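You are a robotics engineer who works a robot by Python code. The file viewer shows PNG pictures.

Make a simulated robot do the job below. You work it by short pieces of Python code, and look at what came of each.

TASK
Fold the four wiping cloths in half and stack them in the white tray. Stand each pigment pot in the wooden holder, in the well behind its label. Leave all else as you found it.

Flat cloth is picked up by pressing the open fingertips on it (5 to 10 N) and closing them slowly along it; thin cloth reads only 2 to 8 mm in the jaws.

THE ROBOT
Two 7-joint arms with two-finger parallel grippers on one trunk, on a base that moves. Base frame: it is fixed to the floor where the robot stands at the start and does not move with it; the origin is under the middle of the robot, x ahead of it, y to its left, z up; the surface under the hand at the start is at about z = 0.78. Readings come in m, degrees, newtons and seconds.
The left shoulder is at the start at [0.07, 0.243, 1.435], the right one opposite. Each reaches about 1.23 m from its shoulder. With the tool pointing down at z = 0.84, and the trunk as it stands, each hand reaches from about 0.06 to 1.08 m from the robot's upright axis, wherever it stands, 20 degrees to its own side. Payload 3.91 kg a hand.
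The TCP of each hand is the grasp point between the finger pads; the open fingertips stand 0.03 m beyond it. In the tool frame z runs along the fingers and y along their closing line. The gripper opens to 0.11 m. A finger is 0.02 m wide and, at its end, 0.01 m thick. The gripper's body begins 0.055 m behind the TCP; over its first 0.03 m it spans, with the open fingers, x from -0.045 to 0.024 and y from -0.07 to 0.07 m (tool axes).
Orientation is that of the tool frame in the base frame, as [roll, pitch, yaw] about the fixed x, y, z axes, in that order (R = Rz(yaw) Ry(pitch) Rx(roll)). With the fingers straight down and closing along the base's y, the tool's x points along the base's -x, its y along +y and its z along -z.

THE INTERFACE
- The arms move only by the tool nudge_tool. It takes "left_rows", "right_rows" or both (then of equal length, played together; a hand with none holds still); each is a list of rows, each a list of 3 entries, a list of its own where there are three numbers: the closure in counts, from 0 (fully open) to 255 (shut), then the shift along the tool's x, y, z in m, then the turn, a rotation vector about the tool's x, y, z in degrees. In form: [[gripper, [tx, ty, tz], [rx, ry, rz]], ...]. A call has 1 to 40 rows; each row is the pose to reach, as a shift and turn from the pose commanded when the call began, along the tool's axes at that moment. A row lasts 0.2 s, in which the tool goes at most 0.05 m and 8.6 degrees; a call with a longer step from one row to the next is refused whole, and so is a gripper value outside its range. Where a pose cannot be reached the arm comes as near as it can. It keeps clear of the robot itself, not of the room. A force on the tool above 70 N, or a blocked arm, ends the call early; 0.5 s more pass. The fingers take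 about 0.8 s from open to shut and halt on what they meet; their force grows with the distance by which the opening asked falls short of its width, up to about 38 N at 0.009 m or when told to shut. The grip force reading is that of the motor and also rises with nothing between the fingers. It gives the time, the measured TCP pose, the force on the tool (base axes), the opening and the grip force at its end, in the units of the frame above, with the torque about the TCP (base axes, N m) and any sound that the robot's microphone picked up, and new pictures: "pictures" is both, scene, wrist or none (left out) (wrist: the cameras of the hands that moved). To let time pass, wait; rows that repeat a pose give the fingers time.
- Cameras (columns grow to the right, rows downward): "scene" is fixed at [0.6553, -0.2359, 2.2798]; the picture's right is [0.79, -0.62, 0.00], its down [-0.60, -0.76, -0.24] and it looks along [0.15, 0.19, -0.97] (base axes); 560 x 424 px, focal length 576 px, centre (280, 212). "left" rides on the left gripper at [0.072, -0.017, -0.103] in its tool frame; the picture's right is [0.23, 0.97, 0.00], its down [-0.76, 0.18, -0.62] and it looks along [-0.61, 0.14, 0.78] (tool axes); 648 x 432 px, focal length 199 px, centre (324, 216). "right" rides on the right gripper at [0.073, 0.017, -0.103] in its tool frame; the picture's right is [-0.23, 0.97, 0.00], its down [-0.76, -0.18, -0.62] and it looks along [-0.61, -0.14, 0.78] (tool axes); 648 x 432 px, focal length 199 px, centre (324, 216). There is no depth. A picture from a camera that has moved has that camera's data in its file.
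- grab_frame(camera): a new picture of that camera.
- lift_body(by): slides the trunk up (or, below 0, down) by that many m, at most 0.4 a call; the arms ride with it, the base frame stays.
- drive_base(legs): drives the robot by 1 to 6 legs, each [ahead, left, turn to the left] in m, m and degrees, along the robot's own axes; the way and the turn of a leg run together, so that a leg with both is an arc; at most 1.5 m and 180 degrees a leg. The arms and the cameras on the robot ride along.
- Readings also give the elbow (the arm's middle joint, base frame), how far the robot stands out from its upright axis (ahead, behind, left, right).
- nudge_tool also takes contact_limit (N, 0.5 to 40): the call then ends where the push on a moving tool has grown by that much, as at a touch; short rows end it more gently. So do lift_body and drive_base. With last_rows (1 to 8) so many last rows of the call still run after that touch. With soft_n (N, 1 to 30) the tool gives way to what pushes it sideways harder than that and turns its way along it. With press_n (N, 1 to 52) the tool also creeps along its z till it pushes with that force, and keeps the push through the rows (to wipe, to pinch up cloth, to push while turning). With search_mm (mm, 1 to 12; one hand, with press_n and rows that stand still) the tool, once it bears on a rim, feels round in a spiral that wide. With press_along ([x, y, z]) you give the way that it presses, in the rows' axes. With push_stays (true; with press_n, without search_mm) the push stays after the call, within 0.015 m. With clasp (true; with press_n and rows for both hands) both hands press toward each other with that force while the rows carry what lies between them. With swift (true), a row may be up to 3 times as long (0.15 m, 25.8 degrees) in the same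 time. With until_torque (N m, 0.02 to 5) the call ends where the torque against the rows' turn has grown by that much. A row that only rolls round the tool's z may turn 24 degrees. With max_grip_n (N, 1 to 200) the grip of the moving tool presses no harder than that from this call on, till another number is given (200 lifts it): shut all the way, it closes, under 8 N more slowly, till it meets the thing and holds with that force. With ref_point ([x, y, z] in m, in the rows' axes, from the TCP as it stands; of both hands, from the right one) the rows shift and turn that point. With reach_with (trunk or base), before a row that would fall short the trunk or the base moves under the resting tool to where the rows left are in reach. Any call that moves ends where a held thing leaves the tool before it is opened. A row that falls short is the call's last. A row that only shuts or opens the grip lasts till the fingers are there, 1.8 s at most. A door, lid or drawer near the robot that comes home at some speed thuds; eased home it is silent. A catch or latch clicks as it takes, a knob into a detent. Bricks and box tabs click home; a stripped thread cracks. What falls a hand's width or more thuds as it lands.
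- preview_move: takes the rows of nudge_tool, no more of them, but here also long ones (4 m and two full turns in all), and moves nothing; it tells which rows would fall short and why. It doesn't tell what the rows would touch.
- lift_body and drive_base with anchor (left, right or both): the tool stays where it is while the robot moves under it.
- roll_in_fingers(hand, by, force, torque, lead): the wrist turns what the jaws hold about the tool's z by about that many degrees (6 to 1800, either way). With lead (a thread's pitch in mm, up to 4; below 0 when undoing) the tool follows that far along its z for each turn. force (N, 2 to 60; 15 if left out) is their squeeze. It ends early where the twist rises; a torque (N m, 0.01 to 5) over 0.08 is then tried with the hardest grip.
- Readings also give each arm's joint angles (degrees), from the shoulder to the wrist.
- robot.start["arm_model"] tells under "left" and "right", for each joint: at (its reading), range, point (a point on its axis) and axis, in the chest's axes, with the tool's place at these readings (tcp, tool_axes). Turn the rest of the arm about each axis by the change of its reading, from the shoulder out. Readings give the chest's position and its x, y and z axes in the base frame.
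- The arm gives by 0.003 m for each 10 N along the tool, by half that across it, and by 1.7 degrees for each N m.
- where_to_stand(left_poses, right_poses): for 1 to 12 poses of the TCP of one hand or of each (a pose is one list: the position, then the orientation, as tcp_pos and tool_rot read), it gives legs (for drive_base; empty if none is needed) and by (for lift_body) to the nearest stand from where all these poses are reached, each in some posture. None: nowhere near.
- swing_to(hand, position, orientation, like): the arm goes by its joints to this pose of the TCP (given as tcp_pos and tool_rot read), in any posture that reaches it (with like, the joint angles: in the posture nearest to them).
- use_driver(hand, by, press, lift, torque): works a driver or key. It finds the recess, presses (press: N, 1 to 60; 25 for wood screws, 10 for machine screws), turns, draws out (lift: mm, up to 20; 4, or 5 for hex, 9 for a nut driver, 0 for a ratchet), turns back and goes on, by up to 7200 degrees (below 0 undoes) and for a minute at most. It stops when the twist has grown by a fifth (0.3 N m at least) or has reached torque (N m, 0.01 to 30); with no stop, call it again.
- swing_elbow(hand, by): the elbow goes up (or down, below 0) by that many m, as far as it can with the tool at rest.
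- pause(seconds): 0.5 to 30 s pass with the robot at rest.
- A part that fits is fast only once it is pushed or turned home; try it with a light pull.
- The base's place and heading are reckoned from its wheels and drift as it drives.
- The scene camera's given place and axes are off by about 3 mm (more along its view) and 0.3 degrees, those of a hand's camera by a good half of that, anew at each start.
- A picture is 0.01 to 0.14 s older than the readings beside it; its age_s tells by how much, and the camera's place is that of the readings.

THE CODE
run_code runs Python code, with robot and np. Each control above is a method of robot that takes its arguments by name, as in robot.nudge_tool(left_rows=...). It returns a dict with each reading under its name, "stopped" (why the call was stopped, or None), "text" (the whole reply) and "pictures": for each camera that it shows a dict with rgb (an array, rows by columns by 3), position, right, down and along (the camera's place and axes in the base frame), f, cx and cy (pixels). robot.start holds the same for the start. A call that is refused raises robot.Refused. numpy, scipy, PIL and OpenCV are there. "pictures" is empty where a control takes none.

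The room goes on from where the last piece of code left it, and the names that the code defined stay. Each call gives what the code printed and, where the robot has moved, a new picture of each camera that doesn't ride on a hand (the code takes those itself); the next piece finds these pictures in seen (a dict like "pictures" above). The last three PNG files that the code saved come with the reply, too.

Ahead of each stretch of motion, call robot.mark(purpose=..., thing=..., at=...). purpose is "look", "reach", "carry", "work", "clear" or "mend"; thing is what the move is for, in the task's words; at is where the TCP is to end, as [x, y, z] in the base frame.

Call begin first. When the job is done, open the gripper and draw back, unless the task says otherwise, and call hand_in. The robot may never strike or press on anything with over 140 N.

Request:
begin()

```text
The code runs in /workdir/runs/start0.
t: 0.0
left_tcp_pos: [0.7884, 0.1658, 1.0027]
left_tool_rot: [179.9, 0.0, -180.0]
left_ft_force: [0.0, 0.0, 0.0]
left_torque: [0.0, 0.0, 0.0]
left_width: 0.1099
left_grip_force: 0.0
left_joint angles: [44.5, 32.0, -50.7, 96.3, 52.8, -102.2, 46.6]
left_elbow: [0.419, 0.505, 1.114]
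right_tcp_pos: [0.7145, -0.5142, 0.992]
right_tool_rot: [180.0, -0.1, 180.0]
right_ft_force: [0.0, 0.0, 0.0]
right_torque: [0.0, 0.0, 0.0]
right_width: 0.1099
right_grip_force: 0.1
right_joint angles: [16.9, 30.3, 2.3, 99.1, 31.5, -115.4, 2.9]
right_elbow: [0.241, -0.517, 1.0]
trunk travel left (down, up): [-0.88, 0.06]
robot x, y, heading: [0.0003, -0.0, -0.1]
stands out: [0.85, 0.27, 0.6, 0.6]
chest position: [0.0125, -0.0017, 1.4346]
chest axes: [[1.0, 0.0, -0.0087], [0.0, 1.0, 0.0012], [0.0087, -0.0012, 1.0]]
at 0 s; pictures: scene
```

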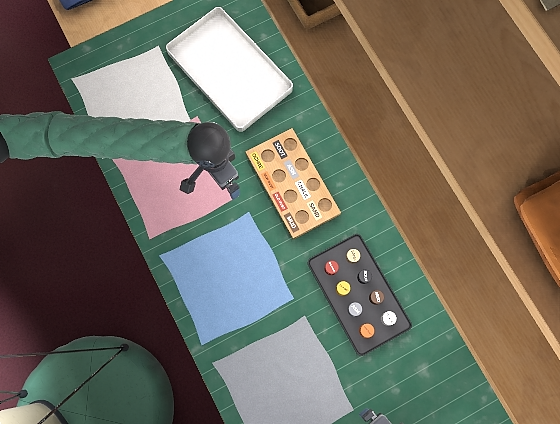

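```python
from PIL import Image
import cv2, json
print(robot.start.keys())
print({k:v for k,v in robot.start.items() if k not in ('pictures','text')})
P0={}
for c in ['scene','left','right']:
    r=robot.grab_frame(camera=c)
    p=r['pictures'][c]; P0[c]=p
    print(c,{k:v for k,v in p.items() if k!='rgb'})
    im=Image.fromarray(p['rgb']); im=im.resize((im.width*(3 if c=='scene' else 2),im.height*(3 if c=='scene' else 2)),Image.LANCZOS); im.save(c+'0.png')
```

```text
dict_keys(['stopped', 'text', 't', 'left_tcp_pos', 'left_tool_rot', 'left_ft_force', 'left_torque', 'left_width', 'left_grip_force', 'left_joint angles', 'left_elbow', 'right_tcp_pos', 'right_tool_rot', 'right_ft_force', 'right_torque', 'right_width', 'right_grip_force', 'right_joint angles', 'right_elbow', 'trunk travel left (down, up)', 'robot x, y, heading', 'stands out', 'chest position', 'chest axes', 'pictures', 'arm_model'])
{'stopped': None, 't': 0.0, 'left_tcp_pos': [0.7884, 0.1658, 1.0027], 'left_tool_rot': [179.9, 0.0, -180.0], 'left_ft_force': [0.0, 0.0, 0.0], 'left_torque': [0.0, 0.0, 0.0], 'left_width': 0.1099, 'left_grip_force': 0.0, 'left_joint angles': [44.5, 32.0, -50.7, 96.3, 52.8, -102.2, 46.6], 'left_elbow': [0.419, 0.505, 1.114], 'right_tcp_pos': [0.7145, -0.5142, 0.992], 'right_tool_rot': [180.0, -0.1, 180.0], 'right_ft_force': [0.0, 0.0, 0.0], 'right_torque': [0.0, 0.0, 0.0], 'right_width': 0.1099, 'right_grip_force': 0.1, 'right_joint angles': [16.9, 30.3, 2.3, 99.1, 31.5, -115.4, 2.9], 'right_elbow': [0.241, -0.517, 1.0], 'trunk travel left (down, up)': [-0.88, 0.06], 'robot x, y, heading': [0.0003, -0.0, -0.1], 'stands out': [0.85, 0.27, 0.6, 0.6], 'chest position': [0.0125, -0.0017, 1.4346], 'chest axes': [[1.0, 0.0, -0.0087], [0.0, 1.0, 0.0012], [0.0087, -0.0012, 1.0]], 'arm_model':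 {'left': {'at': [44.48, 31.99, -50.71, 96.27, 52.83, -102.18, 46.64], 'range': [[-66.0, 170.0], [-23.0, 147.0], [-147.0, 147.0], [2.0, 144.0], [-164.0, 164.0], [-115.0, 115.0], [-172.0, 172.0]], 'point': [[0.0575, 0.1575, 0.0011], [0.0575, 0.2442, 0.001], [0.1547, 0.33, -0.0965], [0.4091, 0.5059, -0.3179], [0.5409, 0.4093, -0.3039], [0.7676, 0.1683, -0.2282], [0.7685, 0.1682, -0.2832]], 'axis': [[0.0, -1.0, 0.0012], [0.7074, 0.0008, 0.7068], [-0.5995, -0.529, 0.6006], [-0.3104, -0.538, -0.7837], [-0.6678, 0.7101, -0.223], [-0.7266, -0.6869, -0.0116], [-0.0168, 0.0009, 0.9999]], 'slides': [False, False, False, False, False, False, False], 'tcp': [0.7708, 0.1681, -0.4181], 'tool_axes': [[-0.9999, -0.0005, -0.0168], [-0.0005, 1.0, -0.0009], [0.0168, -0.0009, -0.9999]]}, 'right': {'at': [16.9, 30.32, 2.31, 99.06, 31.49, -115.44, 2.87], 'range': [[-66.0, 170.0], [-23.0, 147.0], [-147.0, 147.0], [2.0, 144.0], [-164.0, 164.0], [-115.0, 115.0], [-172.0, 172.0]], 'point': [[0.0575, -0.1542, 0.0014], [0.0575, -0.2408, 0.0015], [0.0994, -0.3229, -0.132], [0.2323, -0.5156, -0.4318], [0.3902, -0.5271, -0.3892], [0.694, -0.5116, -0.2386], [0.6949, -0.5116, -0.2936]], 'axis': [[0.0, -1.0, 0.0012], [-0.9542, -0.0003, -0.2991], [0.2582, -0.5057, -0.8232], [-0.1892, -0.862, 0.4702], [0.8949, 0.0457, 0.4438], [0.0497, -0.9988, 0.0025], [0.016, -0.0017, -0.9999]], 'slides': [False, False, False, False, False, False, False], 'tcp': [0.6971, -0.5119, -0.4285], 'tool_axes': [[-0.9999, 0.0003, -0.016], [0.0003, 1.0, -0.0017], [0.016, -0.0017, -0.9999]]}}}
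scene {'position': array([ 0.6553, -0.2359,  2.2798]), 'right': array([ 0.7863, -0.6179,  0.    ]), 'down': array([-0.6004, -0.764 , -0.2365]), 'along': array([ 0.1461,  0.1859, -0.9716]), 'f': 576.5, 'cx': 280.0, 'cy': 212.0, 'age_s': 0.032}
left {'position': array([0.7158, 0.1494, 1.1061]), 'right': array([-2.275e-01,  9.738e-01, -3.000e-04]), 'down': array([0.7616, 0.1781, 0.6231]), 'along': array([ 0.6068,  0.1415, -0.7822]), 'f': 199.0, 'cx': 324.0, 'cy': 216.0, 'age_s': 0.034}
right {'position': array([ 0.6426, -0.4968,  1.0958]), 'right': array([ 0.2277,  0.9738, -0.0012]), 'down': array([ 0.7622, -0.1775,  0.6227]), 'along': array([ 0.6061, -0.1427, -0.7825]), 'f': 199.0, 'cx': 324.0, 'cy': 216.0, 'age_s': 0.034}
at 0 s; pictures: scene0.png, left0.png, right0.png
```

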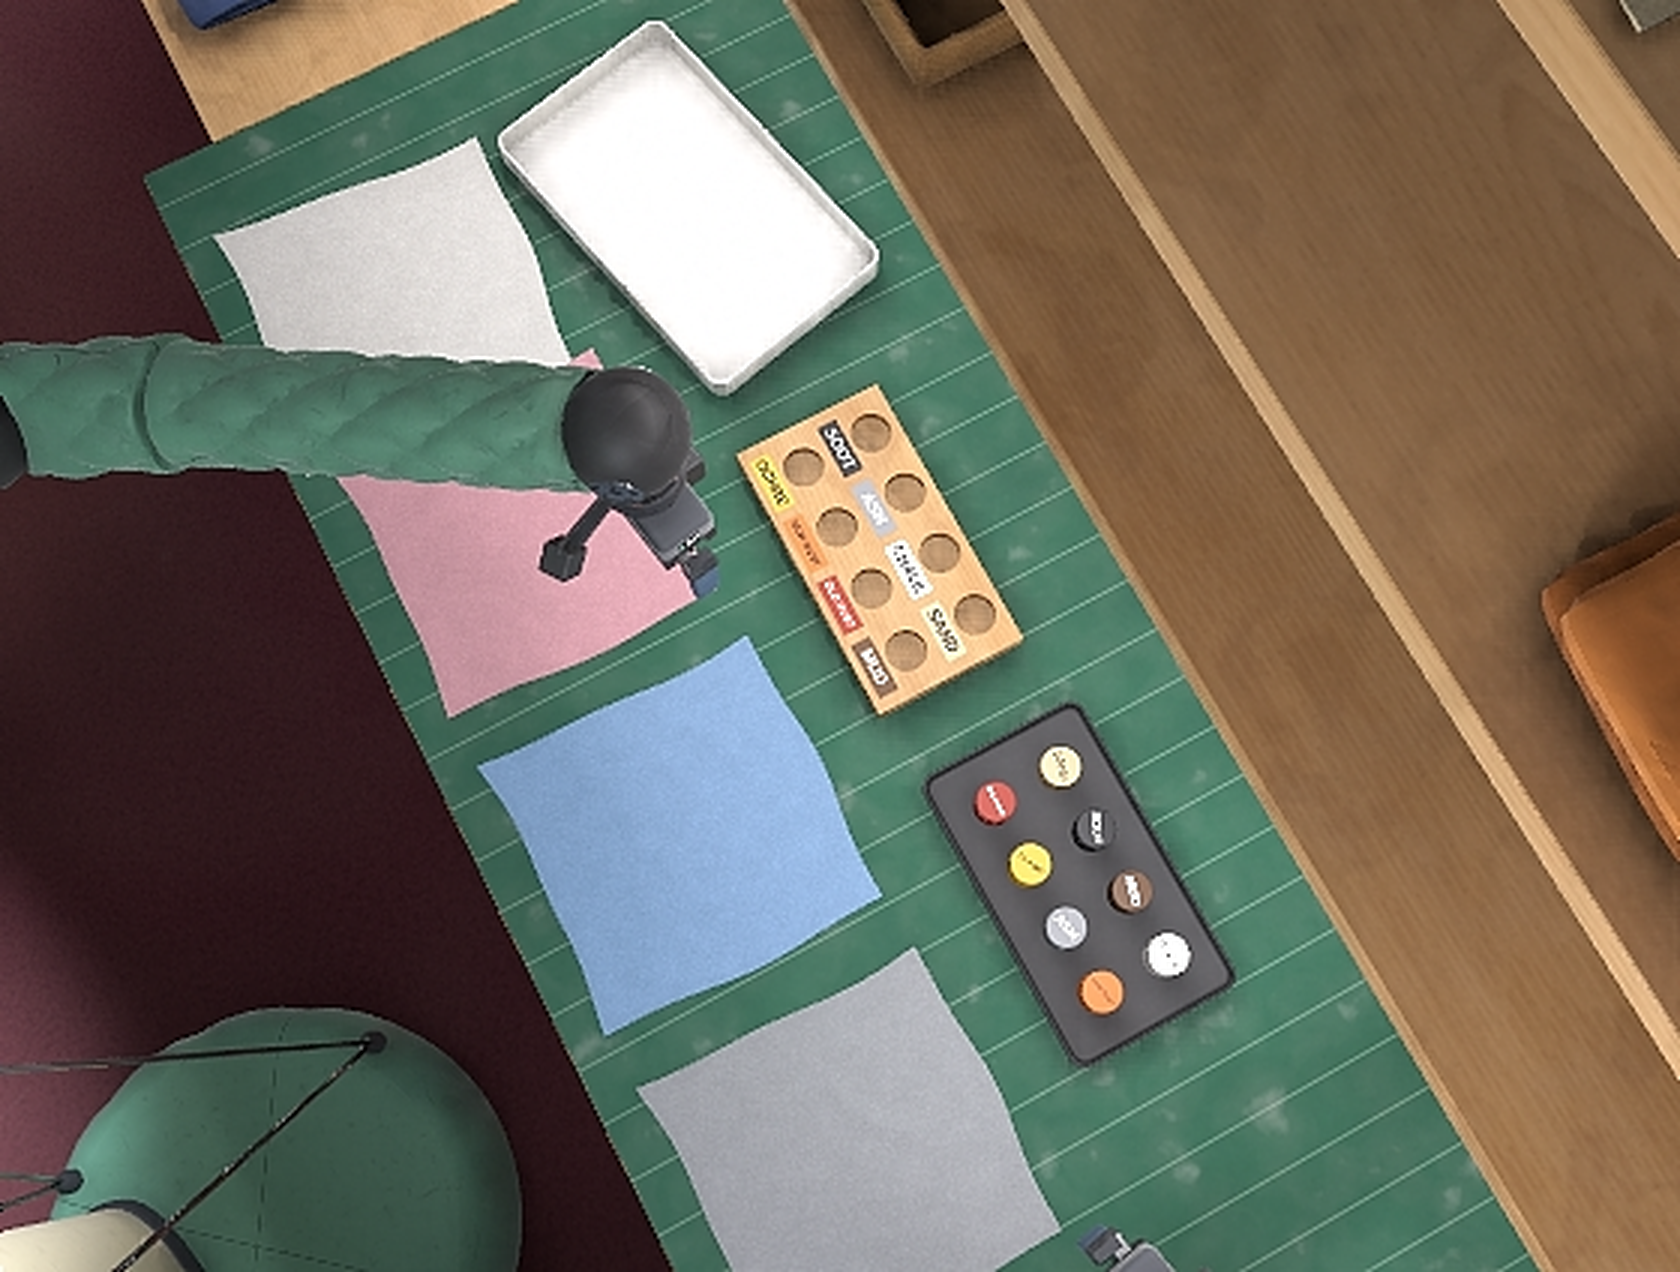

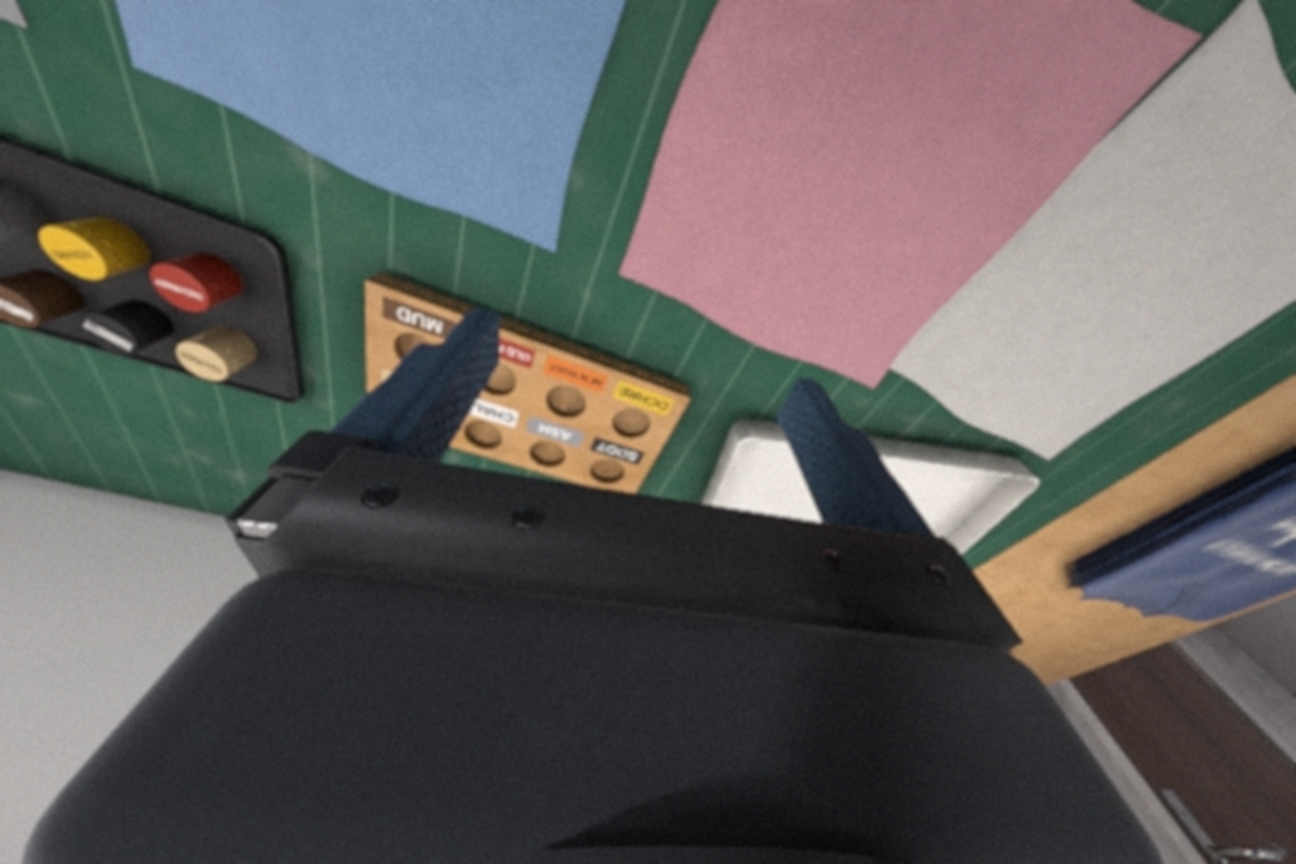

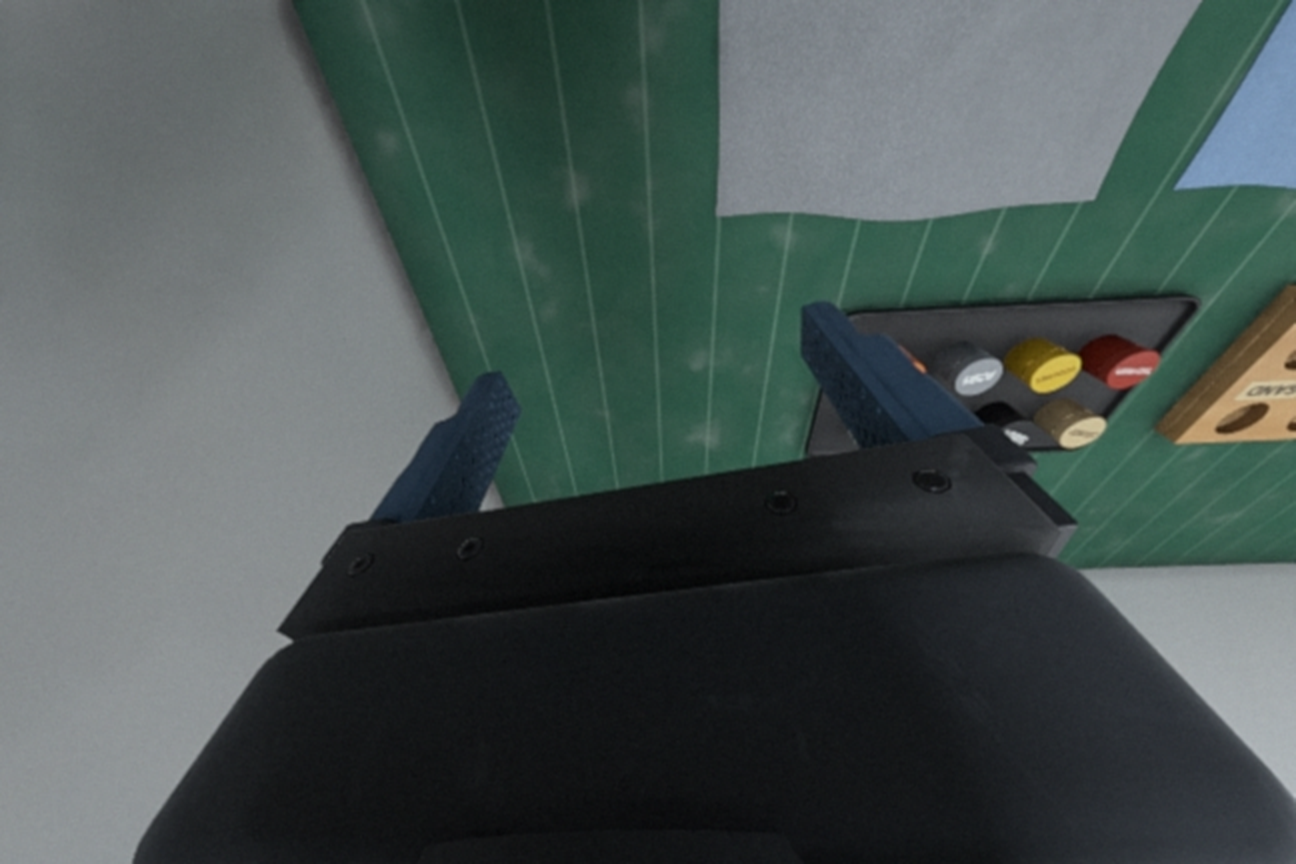

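```python
from scipy.spatial.transform import Rotation as Rot
def ray(p,u,v):
    d=p['along']+p['right']*(u-p['cx'])/p['f']+p['down']*(v-p['cy'])/p['f']; return d/np.linalg.norm(d)
def bp(p,u,v,z):
    d=ray(p,u,v); return p['position']+d*(z-p['position'][2])/d[2]
def proj(p,X):
    d=np.asarray(X,float)-p['position']; zc=d@p['along']
    return np.stack([p['cx']+p['f']*(d@p['right'])/zc,p['cy']+p['f']*(d@p['down'])/zc],-1)
def tri(obs):
    A=np.zeros((3,3));b=np.zeros(3)
    for p,u,v in obs:
        d=ray(p,u,v);M=np.eye(3)-np.outer(d,d);A+=M;b+=M@p['position']
    X=np.linalg.solve(A,b)
    return X,[np.round(proj(p,X)-[u,v],1) for p,u,v in obs]
def ortho(p,z,xr,yr,res=0.001,grid=0.05,name=None):
    xs=np.arange(xr[1],xr[0],-res); ys=np.arange(yr[1],yr[0],-res)
    X,Y=np.meshgrid(xs,ys,indexing='ij')
    W=np.stack([X,Y,np.full_like(X,z)],-1)
    uv=proj(p,W).astype(np.float32)
    behind=((W-p['position'])@p['along'])<=0
    uv[behind]=-10
    im=cv2.remap(np.ascontiguousarray(p['rgb']),uv[...,0]-0.5,uv[...,1]-0.5,cv2.INTER_CUBIC)
    if grid:
        o=im.copy()
        for x in np.arange(np.ceil(xr[0]/grid)*grid,xr[1],grid):
            r=int(round((xr[1]-x)/res)); cv2.line(o,(0,r),(im.shape[1],r),(255,255,0),1); cv2.putText(im,'%.2f'%x,(2,r-2),0,0.45,(255,0,0),1); cv2.putText(o,'%.2f'%x,(2,r-2),0,0.45,(255,0,0),1)
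        for y in np.arange(np.ceil(yr[0]/grid)*grid,yr[1],grid):
            c=int(round((yr[1]-y)/res)); cv2.line(o,(c,0),(c,im.shape[0]),(255,255,0),1); cv2.putText(im,'%.2f'%y,(c+2,12),0,0.4,(255,0,0),1); cv2.putText(o,'%.2f'%y,(c+2,12),0,0.4,(255,0,0),1)
        im=cv2.addWeighted(im,0.7,o,0.3,0)
    if name: Image.fromarray(im).save(name)
    return im
for c in P0: ortho(P0[c],0.78,(0.35,1.25),(-0.8,0.8),name='o_'+c+'.png')
```

```text
at 0 s; pictures: o_scene.png, o_left.png, o_right.png
```

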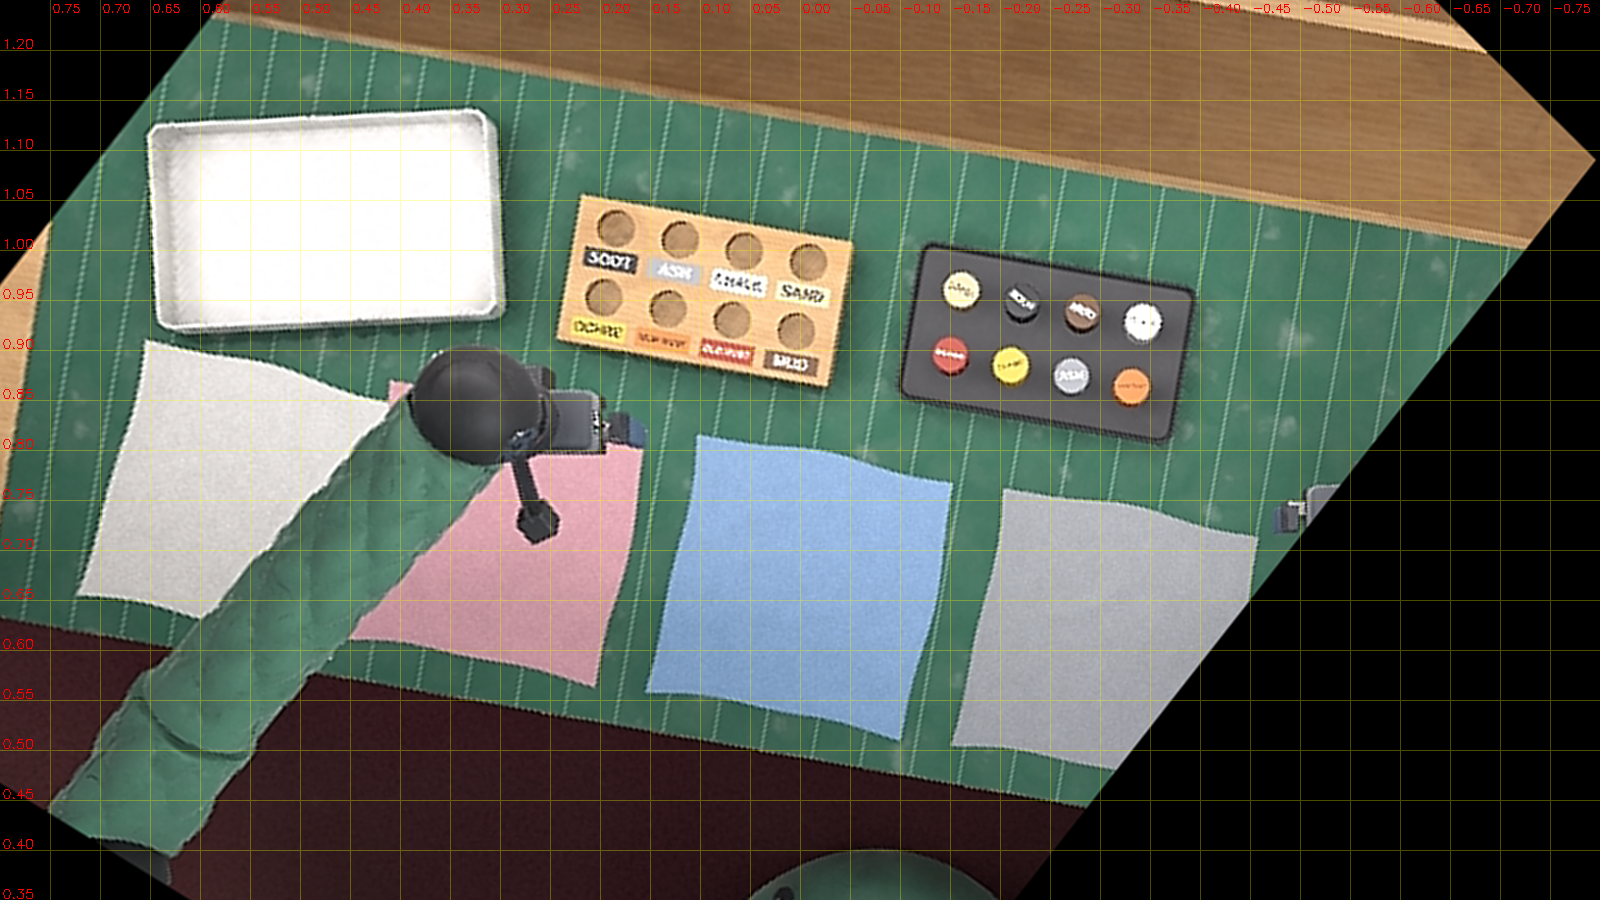

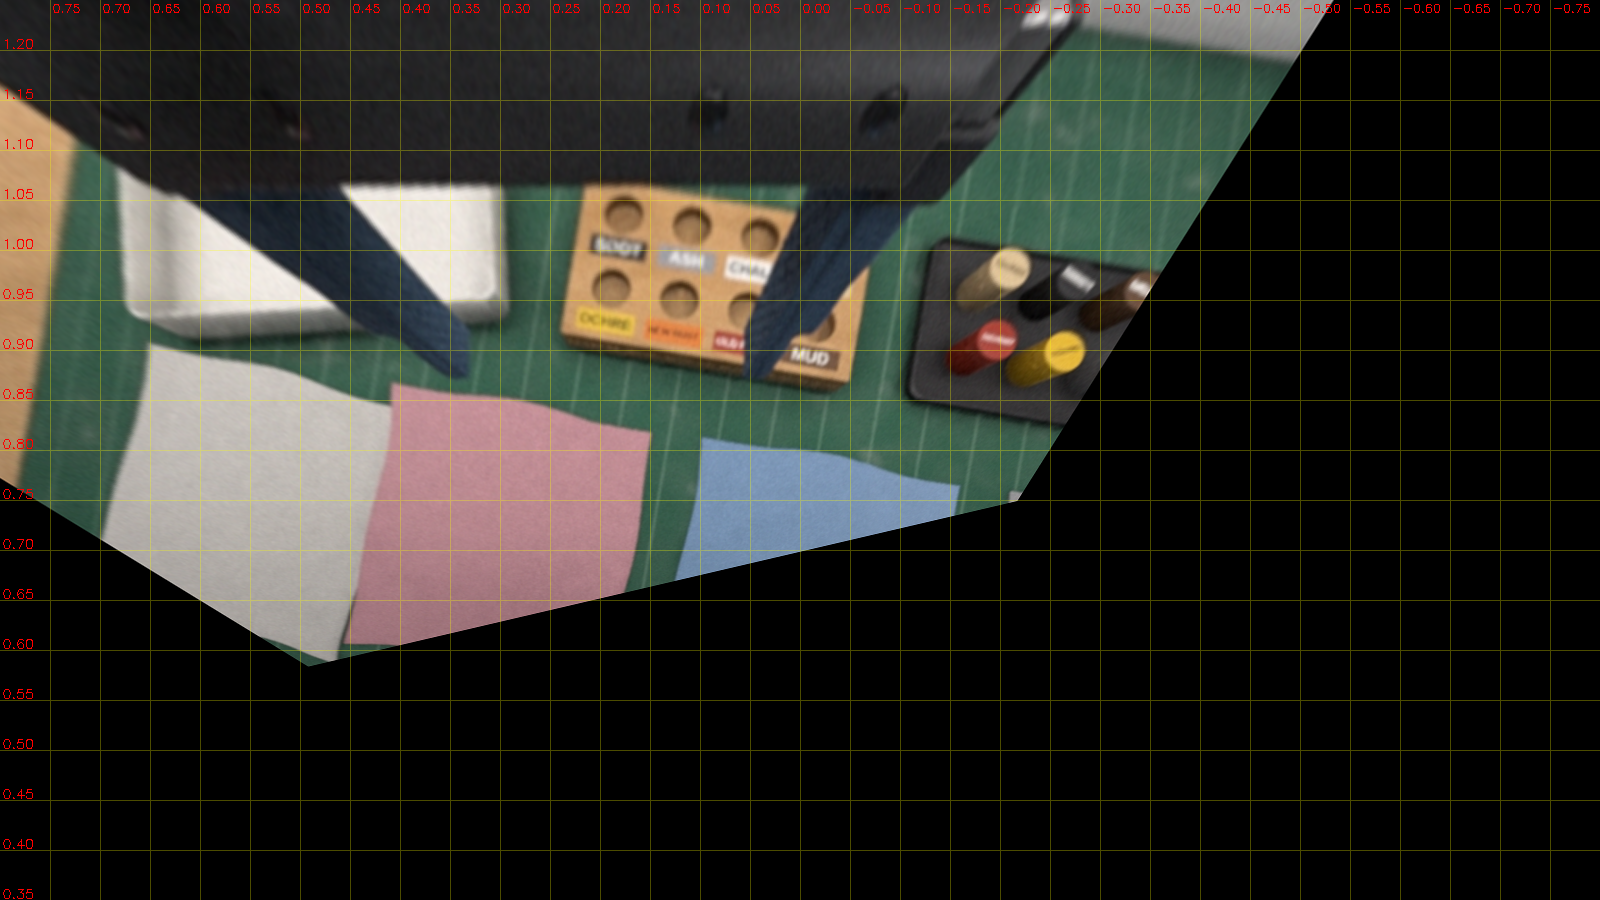

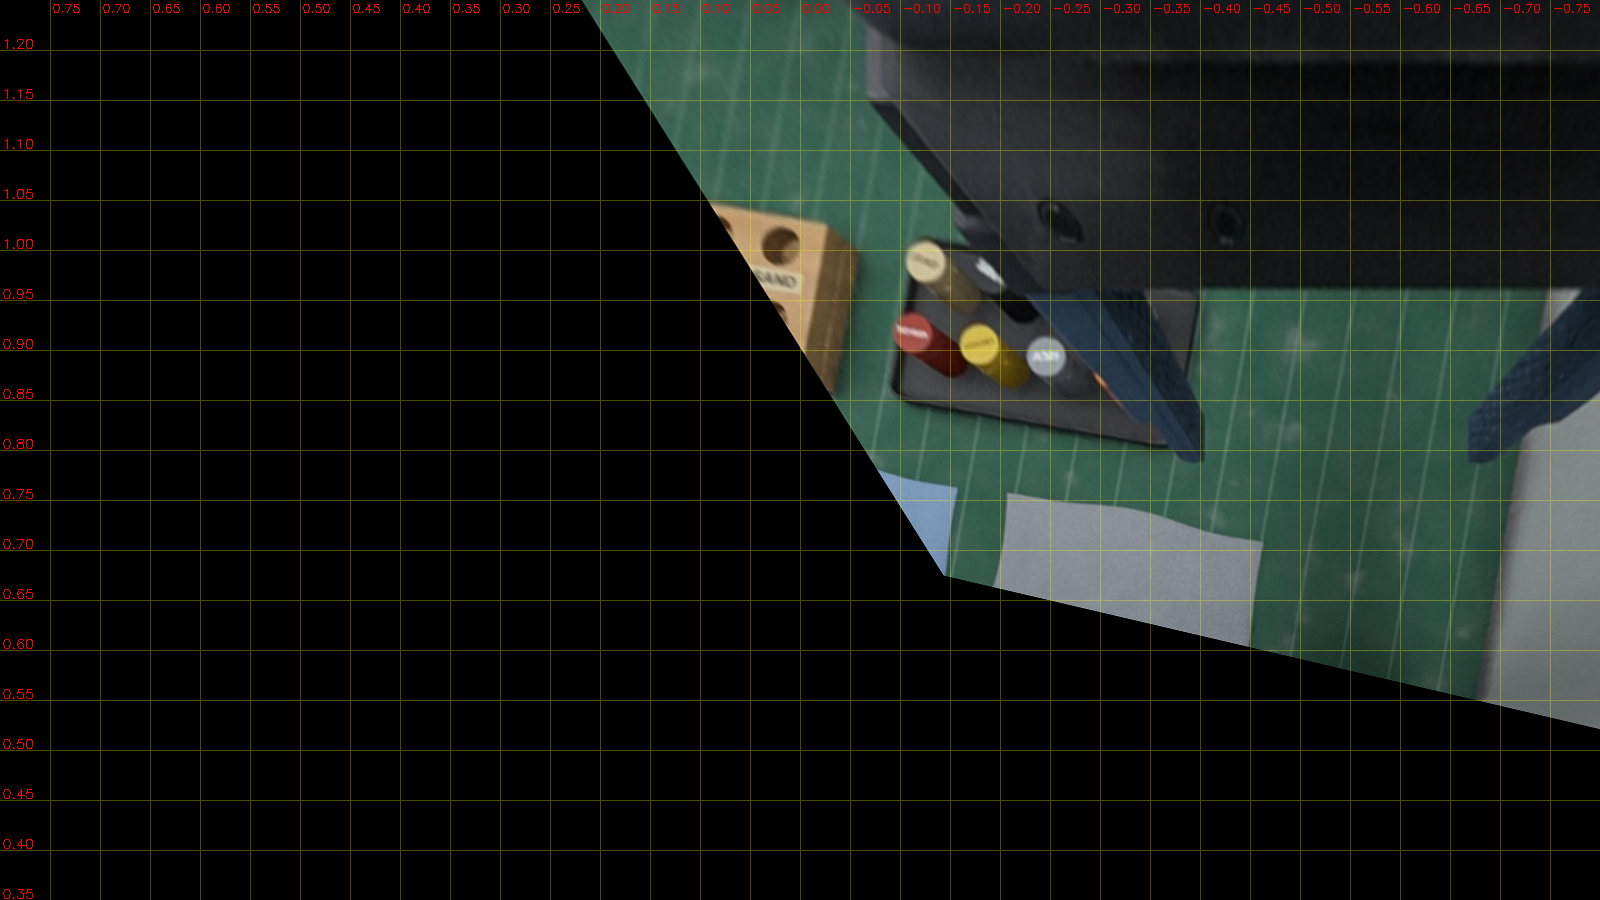

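```python
S=P0['scene']
def crop(p,box,s,name=None):
    im=Image.fromarray(p['rgb']).crop(box); im=im.resize((im.width*s,im.height*s),Image.LANCZOS)
    if name: im.save(name)
    return im
# average several frames to cut noise
def avg(cam,n=6):
    ps=[robot.grab_frame(camera=cam)['pictures'][cam] for i in range(n)]
    p=dict(ps[-1]); p['rgb']=np.clip(np.mean([q['rgb'].astype(float) for q in ps],0)+0.5,0,255).astype(np.uint8); return p
S=avg('scene'); L0=avg('left'); R0=avg('right')
n=np.array([np.cos(np.radians(-10)),np.sin(np.radians(-10)),0])
g=S['rgb'].astype(float).sum(2)
vs,us=np.mgrid[0:424,0:560]
D=S['along']+S['right']*((us+.5-280)/S['f'])[...,None]+S['down']*((vs+.5-212)/S['f'])[...,None]
best=None
for a in np.arange(-11,-8.5,0.1):
    n=np.array([np.cos(np.radians(a)),np.sin(np.radians(a)),0])
    t=(D@n)/(-D[...,2]); m=(t>0.25)&(t<0.9)
    b=((t[m]-0.25)/0.001).astype(int); s=np.bincount(b,g[m])/np.maximum(np.bincount(b),1)
    sc=np.abs(np.diff(s[:300])).max()
    if best is None or sc>best[0]: best=(sc,a,s)
print(best[:2]); s=best[2]
for i in np.where(np.abs(np.diff(s))>12)[0]: print(round(0.25+(i+1)*0.001,3),int(s[i]),int(s[i+1]))
crop(S,(230,110,430,370),5,'a.png')
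crop(L0,(400,0,648,260),4,'b.png')
crop(L0,(0,216,648,432),2,'c.png')
```

```text
(np.float64(180.91964285714283), np.float64(-10.100000000000003))
0.282 287 302
0.283 302 382
0.284 382 433
0.29 389 364
0.291 364 307
0.406 272 245
0.408 238 419
0.409 419 542
0.41 542 513
0.411 513 496
0.421 486 462
0.422 462 426
0.423 426 326
0.424 326 276
0.425 276 296
0.557 244 260
0.692 255 229
0.693 229 206
0.694 206 419
0.695 419 538
0.696 538 493
0.697 493 471
0.729 451 425
0.732 431 387
0.733 387 341
0.734 341 376
0.735 376 316
0.736 316 232
0.763 219 263
0.764 263 315
0.765 315 349
0.766 349 317
0.767 317 258
0.784 239 223
0.785 223 249
0.786 249 217
0.787 217 231
0.788 231 248
0.789 248 227
0.79 227 251
0.792 240 257
0.793 257 219
0.794 219 264
at 0 s; pictures: a.png, b.png, c.png
```

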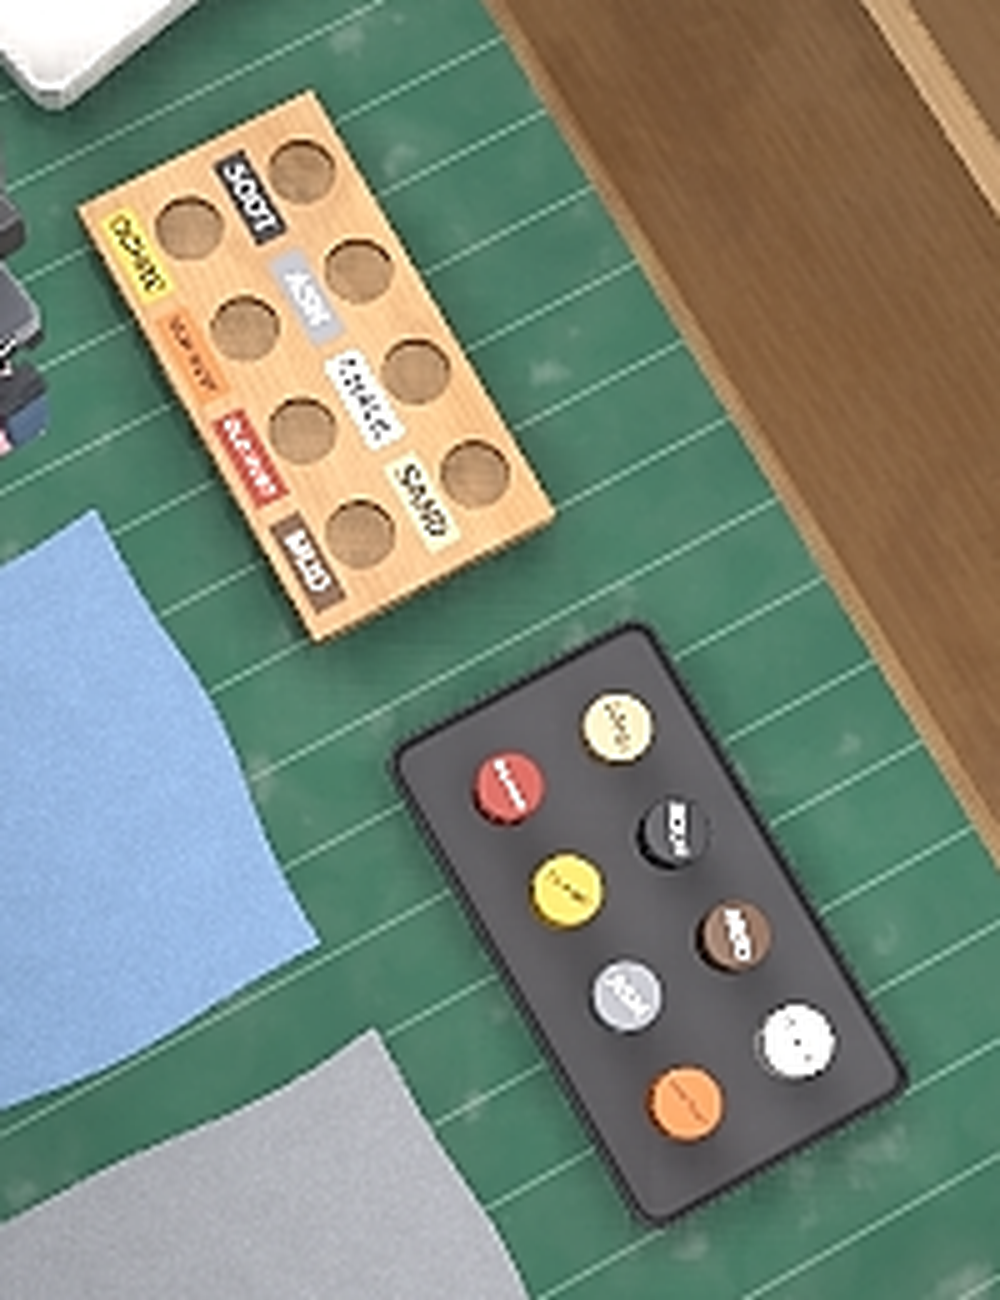

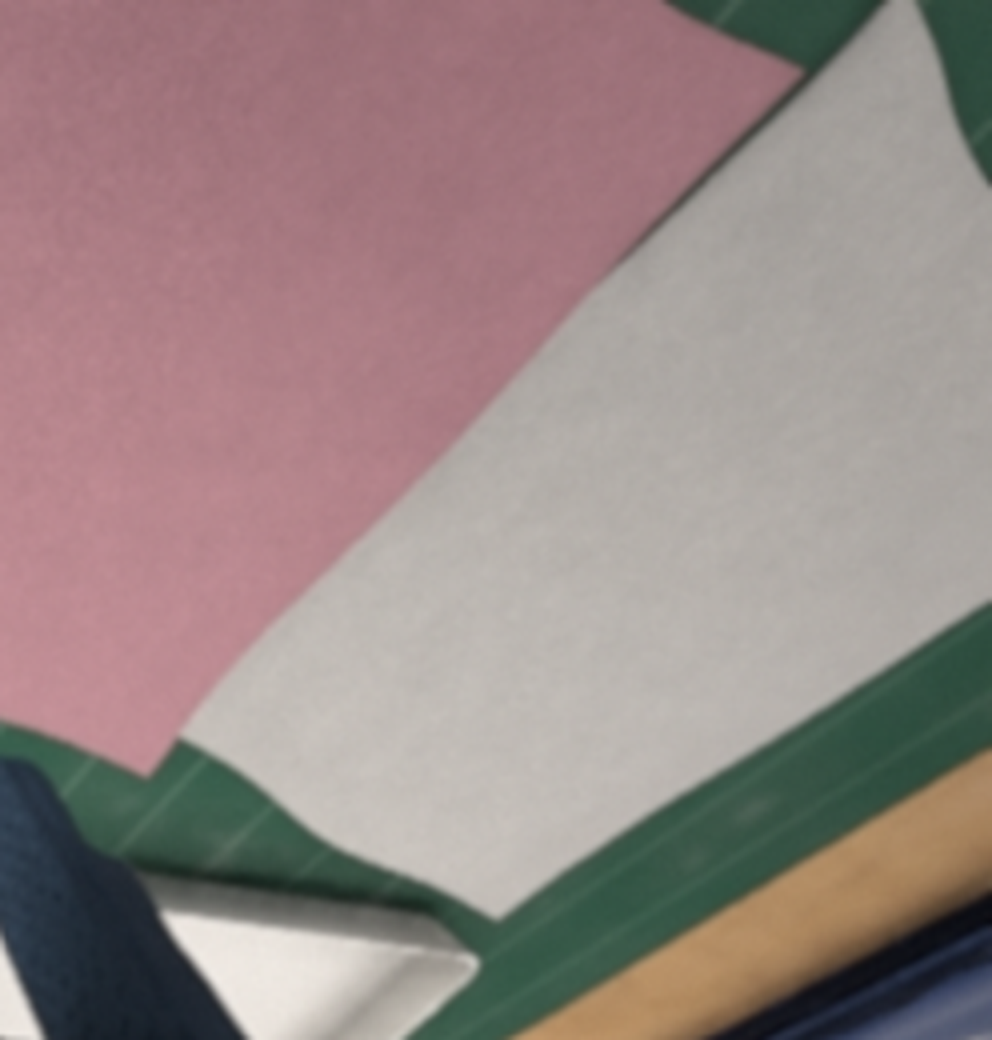

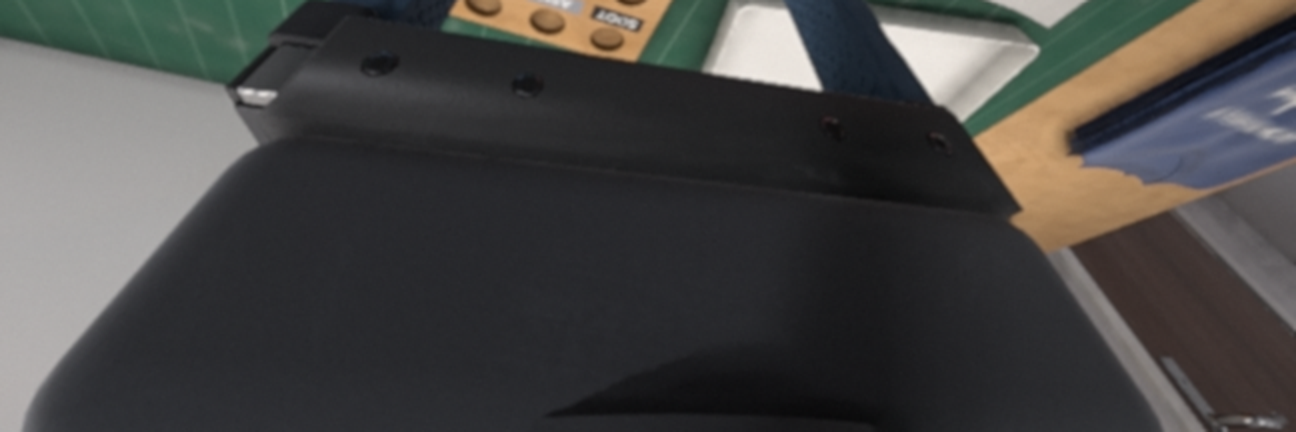

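```python
from scipy.spatial.transform import Slerp
ST=dict(robot.start)
def upd(r):
    for k,v in r.items():
        if k not in('pictures',): ST[k]=v
    return r
def pose(h): return np.array(ST[h+'_tcp_pos'],float), Rot.from_euler('xyz',ST[h+'_tool_rot'],degrees=True)
def Rz(a): return Rot.from_euler('z',a,degrees=True)
def Ry(a): return Rot.from_euler('y',a,degrees=True)
RD=Rot.from_matrix(np.diag([-1.,1,-1]))
def Rc(h,yaw,tilt=0):  # cloth hold: jaws close across the fold line, cameras outside; tilt>0: fingers point ahead
    return Rz(yaw)*Ry(-tilt)*Rz(-90 if h=='left' else 90)*RD
def cnt(w): return int(np.clip(round(255*(1-w/0.11)),0,255))
def torow(p0,R0,p,R,g): 
    return [int(g),[float(x) for x in np.round(R0.inv().apply(np.array(p)-p0),5)],[float(x) for x in np.round((R0.inv()*R).as_rotvec(degrees=True),3)]]
def eul(R): return [float(x) for x in R.as_euler('xyz',degrees=True)]
def pair(c,yaw,sep,z,tilt=0):
    e=Rz(yaw).apply([0,1,0]); c=np.array([c[0],c[1],z])
    return (c+e*sep/2,Rc('left',yaw,tilt)),(c-e*sep/2,Rc('right',yaw,tilt))
tests=[pair((0.75,0.56),-14,.2,.81),pair((0.71,0.30),-10,.2,.81),pair((0.66,0.0),-10,.2,.81),pair((0.61,-0.305),-10,.2,.81),pair((1.09,0.458),2.6,.2,.95,0),pair((0.96,0.455),2.6,.2,.82,30)]
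Lp=[list(map(float,t[0][0]))+eul(t[0][1]) for t in tests]; Rp=[list(map(float,t[1][0]))+eul(t[1][1]) for t in tests]
for p in [(0.86,-0.33,0.83),(1.01,0.18,0.84),(0.95,-0.16,0.83)]: Rp.append(list(p)+eul(Rz(45)*RD))
r=robot.where_to_stand(left_poses=Lp,right_poses=Rp); print(r['text'])
ortho(S,0.814,(0.86,1.18),(0.24,0.70),res=0.0004,grid=0.02,name='a.png')
ortho(L0,0.814,(0.86,1.18),(0.24,0.70),res=0.0004,grid=0.02,name='b.png')
```

```text
legs: [[0.3, 0.075, 0.0], [0.0, 0.0, 15.0]]
by: 0.0
at 0 s; pictures: scene, a.png, b.png
```

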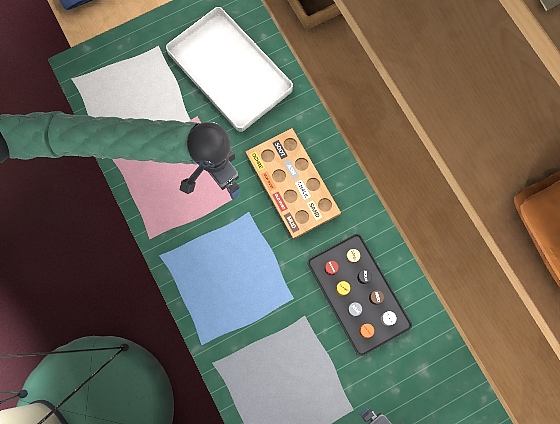

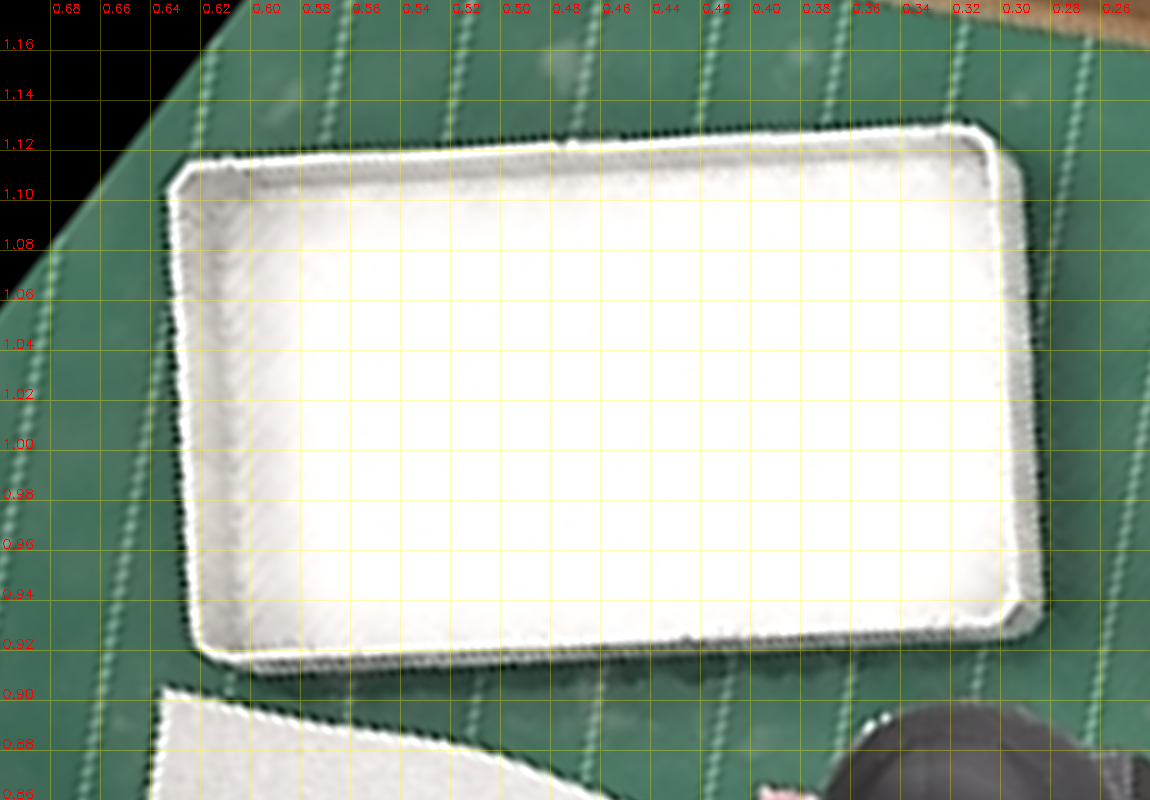

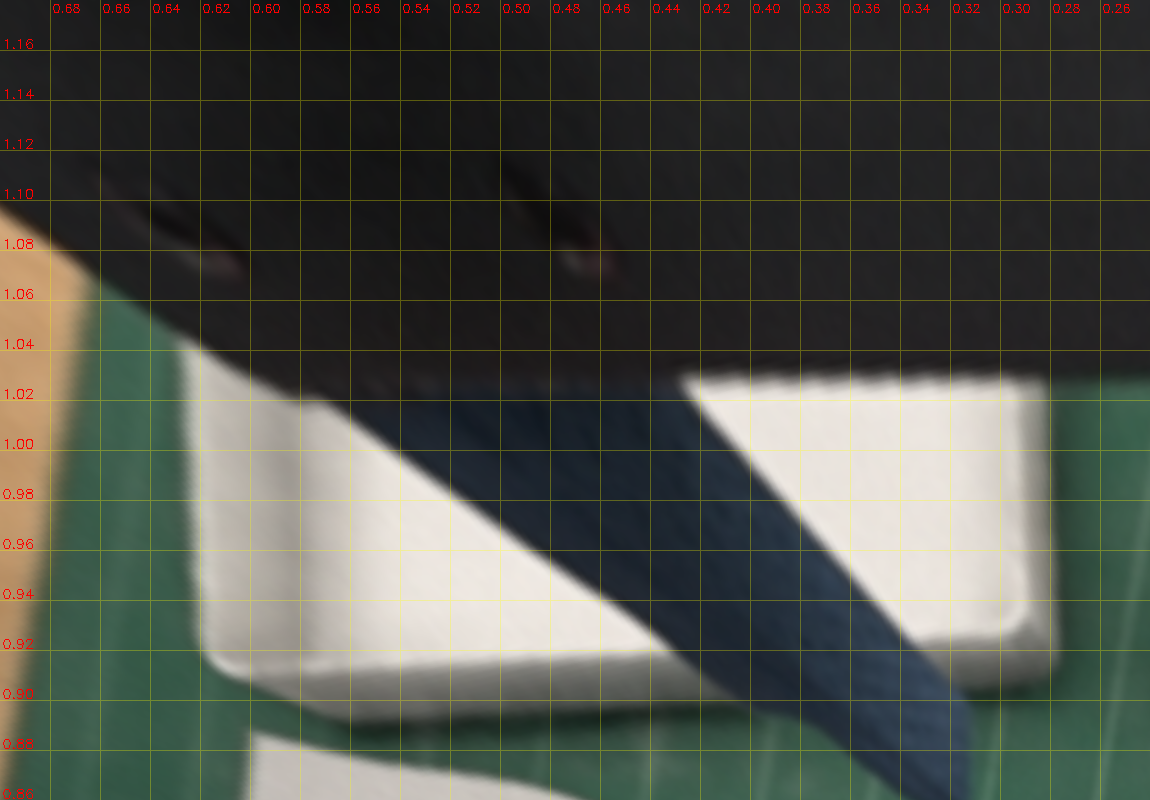

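```python
def prev(seq,stand=None,lift=0):
    rows={'left':[],'right':[]}
    for h,i in(('left',0),('right',1)):
        p0,R0=pose(h)
        for s in seq:
            if s[i] is None: continue
            p,R=s[i]
            if stand is not None:
                p=Rz(-stand[2]).apply(np.array(p)-[stand[0],stand[1],lift]); R=Rz(-stand[2])*R
            rows[h].append(torow(p0,R0,p,R,0))
    kw={h+'_rows':rows[h] for h in rows if rows[h]}
    try: return robot.preview_move(**kw)['text']
    except robot.Refused as e: return 'REFUSED '+str(e)
cl={'white':((0.75,0.56),-14),'pink':((0.71,0.30),-10),'blue':((0.66,0.0),-10),'grey':((0.61,-0.305),-10)}
for stand in [(0.16,0.25,0),(0.18,0.3,0),(0.16,0.2,10)]:
  for nme,(c,yw) in cl.items():
    seq=[pair(c,yw,.2,.9),pair(c,yw,.2,.81),pair(c,yw,.2,.99),pair((1.07,0.46),2.6,.2,.98,10),pair((1.07,0.46),2.6,.2,.92,10),pair((0.96,0.455),2.6,.2,.82,30)]
    print(stand,nme,prev(seq,stand))
```

```text
(0.16, 0.25, 0) white every row is in reach
(0.16, 0.25, 0) pink every row is in reach
(0.16, 0.25, 0) blue every row is in reach
(0.16, 0.25, 0) grey left hand would fall short: row 2 (row 2: the arm would meet the robot's body; short by 0.034 m and 0.0 degrees; another posture of the arm reaches the last pose; with reach_with the robot looks for a place from which the rows are in reach)
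(0.18, 0.3, 0) white every row is in reach
(0.18, 0.3, 0) pink every row is in reach
(0.18, 0.3, 0) blue every row is in reach
(0.18, 0.3, 0) grey left hand would fall short: row 1, 2, 3 (row 1: the arm would meet the robot's body; short by 0.058 m and 7.0 degrees; another posture of the arm reaches the last pose; with reach_with the robot looks for a place from which the rows are in reach)
(0.16, 0.2, 10) white every row is in reach
(0.16, 0.2, 10) pink every row is in reach
(0.16, 0.2, 10) blue every row is in reach
(0.16, 0.2, 10) grey left hand would fall short: row 1, 2, 3 (row 1: the arm would meet the robot's body; short by 0.034 m and 5.0 degrees; another posture of the arm reaches the last pose; with reach_with the robot looks for a place from which the rows are in reach)
at 0 s; pictures: scene
```

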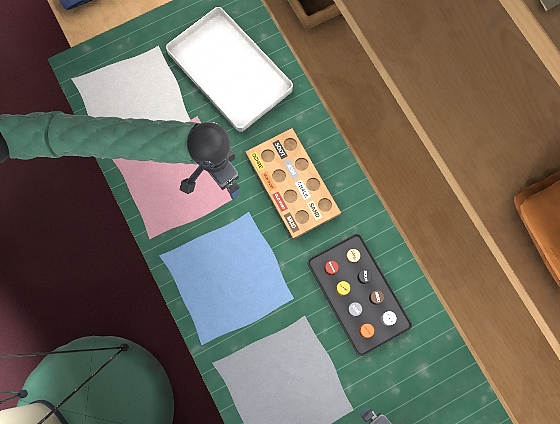

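```python
for stand in [(0.12,0.2,0),(0.14,0.17,0),(0.12,0.15,0),(0.10,0.15,5),(0.14,0.12,5),(0.10,0.2,0),(0.10,0.25,0),(0.14,0.25,-5),(0.14,0.2,0)]:
  for lift in (0,-0.06):
    out=[]
    for nme in ('white','grey'):
        c,yw=cl[nme]
        seq=[pair(c,yw,.2,.9),pair(c,yw,.2,.81),pair(c,yw,.2,.99),pair((1.07,0.46),2.6,.2,.98,10),pair((1.07,0.46),2.6,.2,.92,10),pair((0.96,0.455),2.6,.2,.82,30)]
        out.append(nme+': '+prev(seq,stand,lift)[:140])
    print(stand,lift,out)
```

```text
(0.12, 0.2, 0) 0 ['white: every row is in reach', 'grey: every row is in reach']
(0.12, 0.2, 0) -0.06 ['white: every row is in reach', 'grey: every row is in reach']
(0.14, 0.17, 0) 0 ['white: every row is in reach', 'grey: every row is in reach']
(0.14, 0.17, 0) -0.06 ['white: every row is in reach', 'grey: every row is in reach']
(0.12, 0.15, 0) 0 ['white: every row is in reach', 'grey: every row is in reach']
(0.12, 0.15, 0) -0.06 ['white: every row is in reach', 'grey: every row is in reach']
(0.1, 0.15, 5) 0 ['white: every row is in reach', 'grey: every row is in reach']
(0.1, 0.15, 5) -0.06 ['white: every row is in reach', 'grey: every row is in reach']
(0.14, 0.12, 5) 0 ['white: every row is in reach', 'grey: every row is in reach']
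(0.14, 0.12, 5) -0.06 ['white: every row is in reach', 'grey: every row is in reach']
(0.1, 0.2, 0) 0 ['white: every row is in reach', 'grey: every row is in reach']
(0.1, 0.2, 0) -0.06 ['white: every row is in reach', 'grey: every row is in reach']
(0.1, 0.25, 0) 0 ['white: every row is in reach', "grey: left hand would fall short: row 2 (row 2: the arm would meet the robot's body; short by 0.034 m and 0.0 degrees; another posture of the arm "]
(0.1, 0.25, 0) -0.06 ['white: every row is in reach', 'grey: every row is in reach']
(0.14, 0.25, -5) 0 ['white: every row is in reach', 'grey: every row is in reach']
(0.14, 0.25, -5) -0.06 ['white: every row is in reach', 'grey: every row is in reach']
(0.14, 0.2, 0) 0 ['white: every row is in reach', 'grey: every row is in reach']
(0.14, 0.2, 0) -0.06 ['white: every row is in reach', 'grey: every row is in reach']
at 0 s; pictures: scene
```

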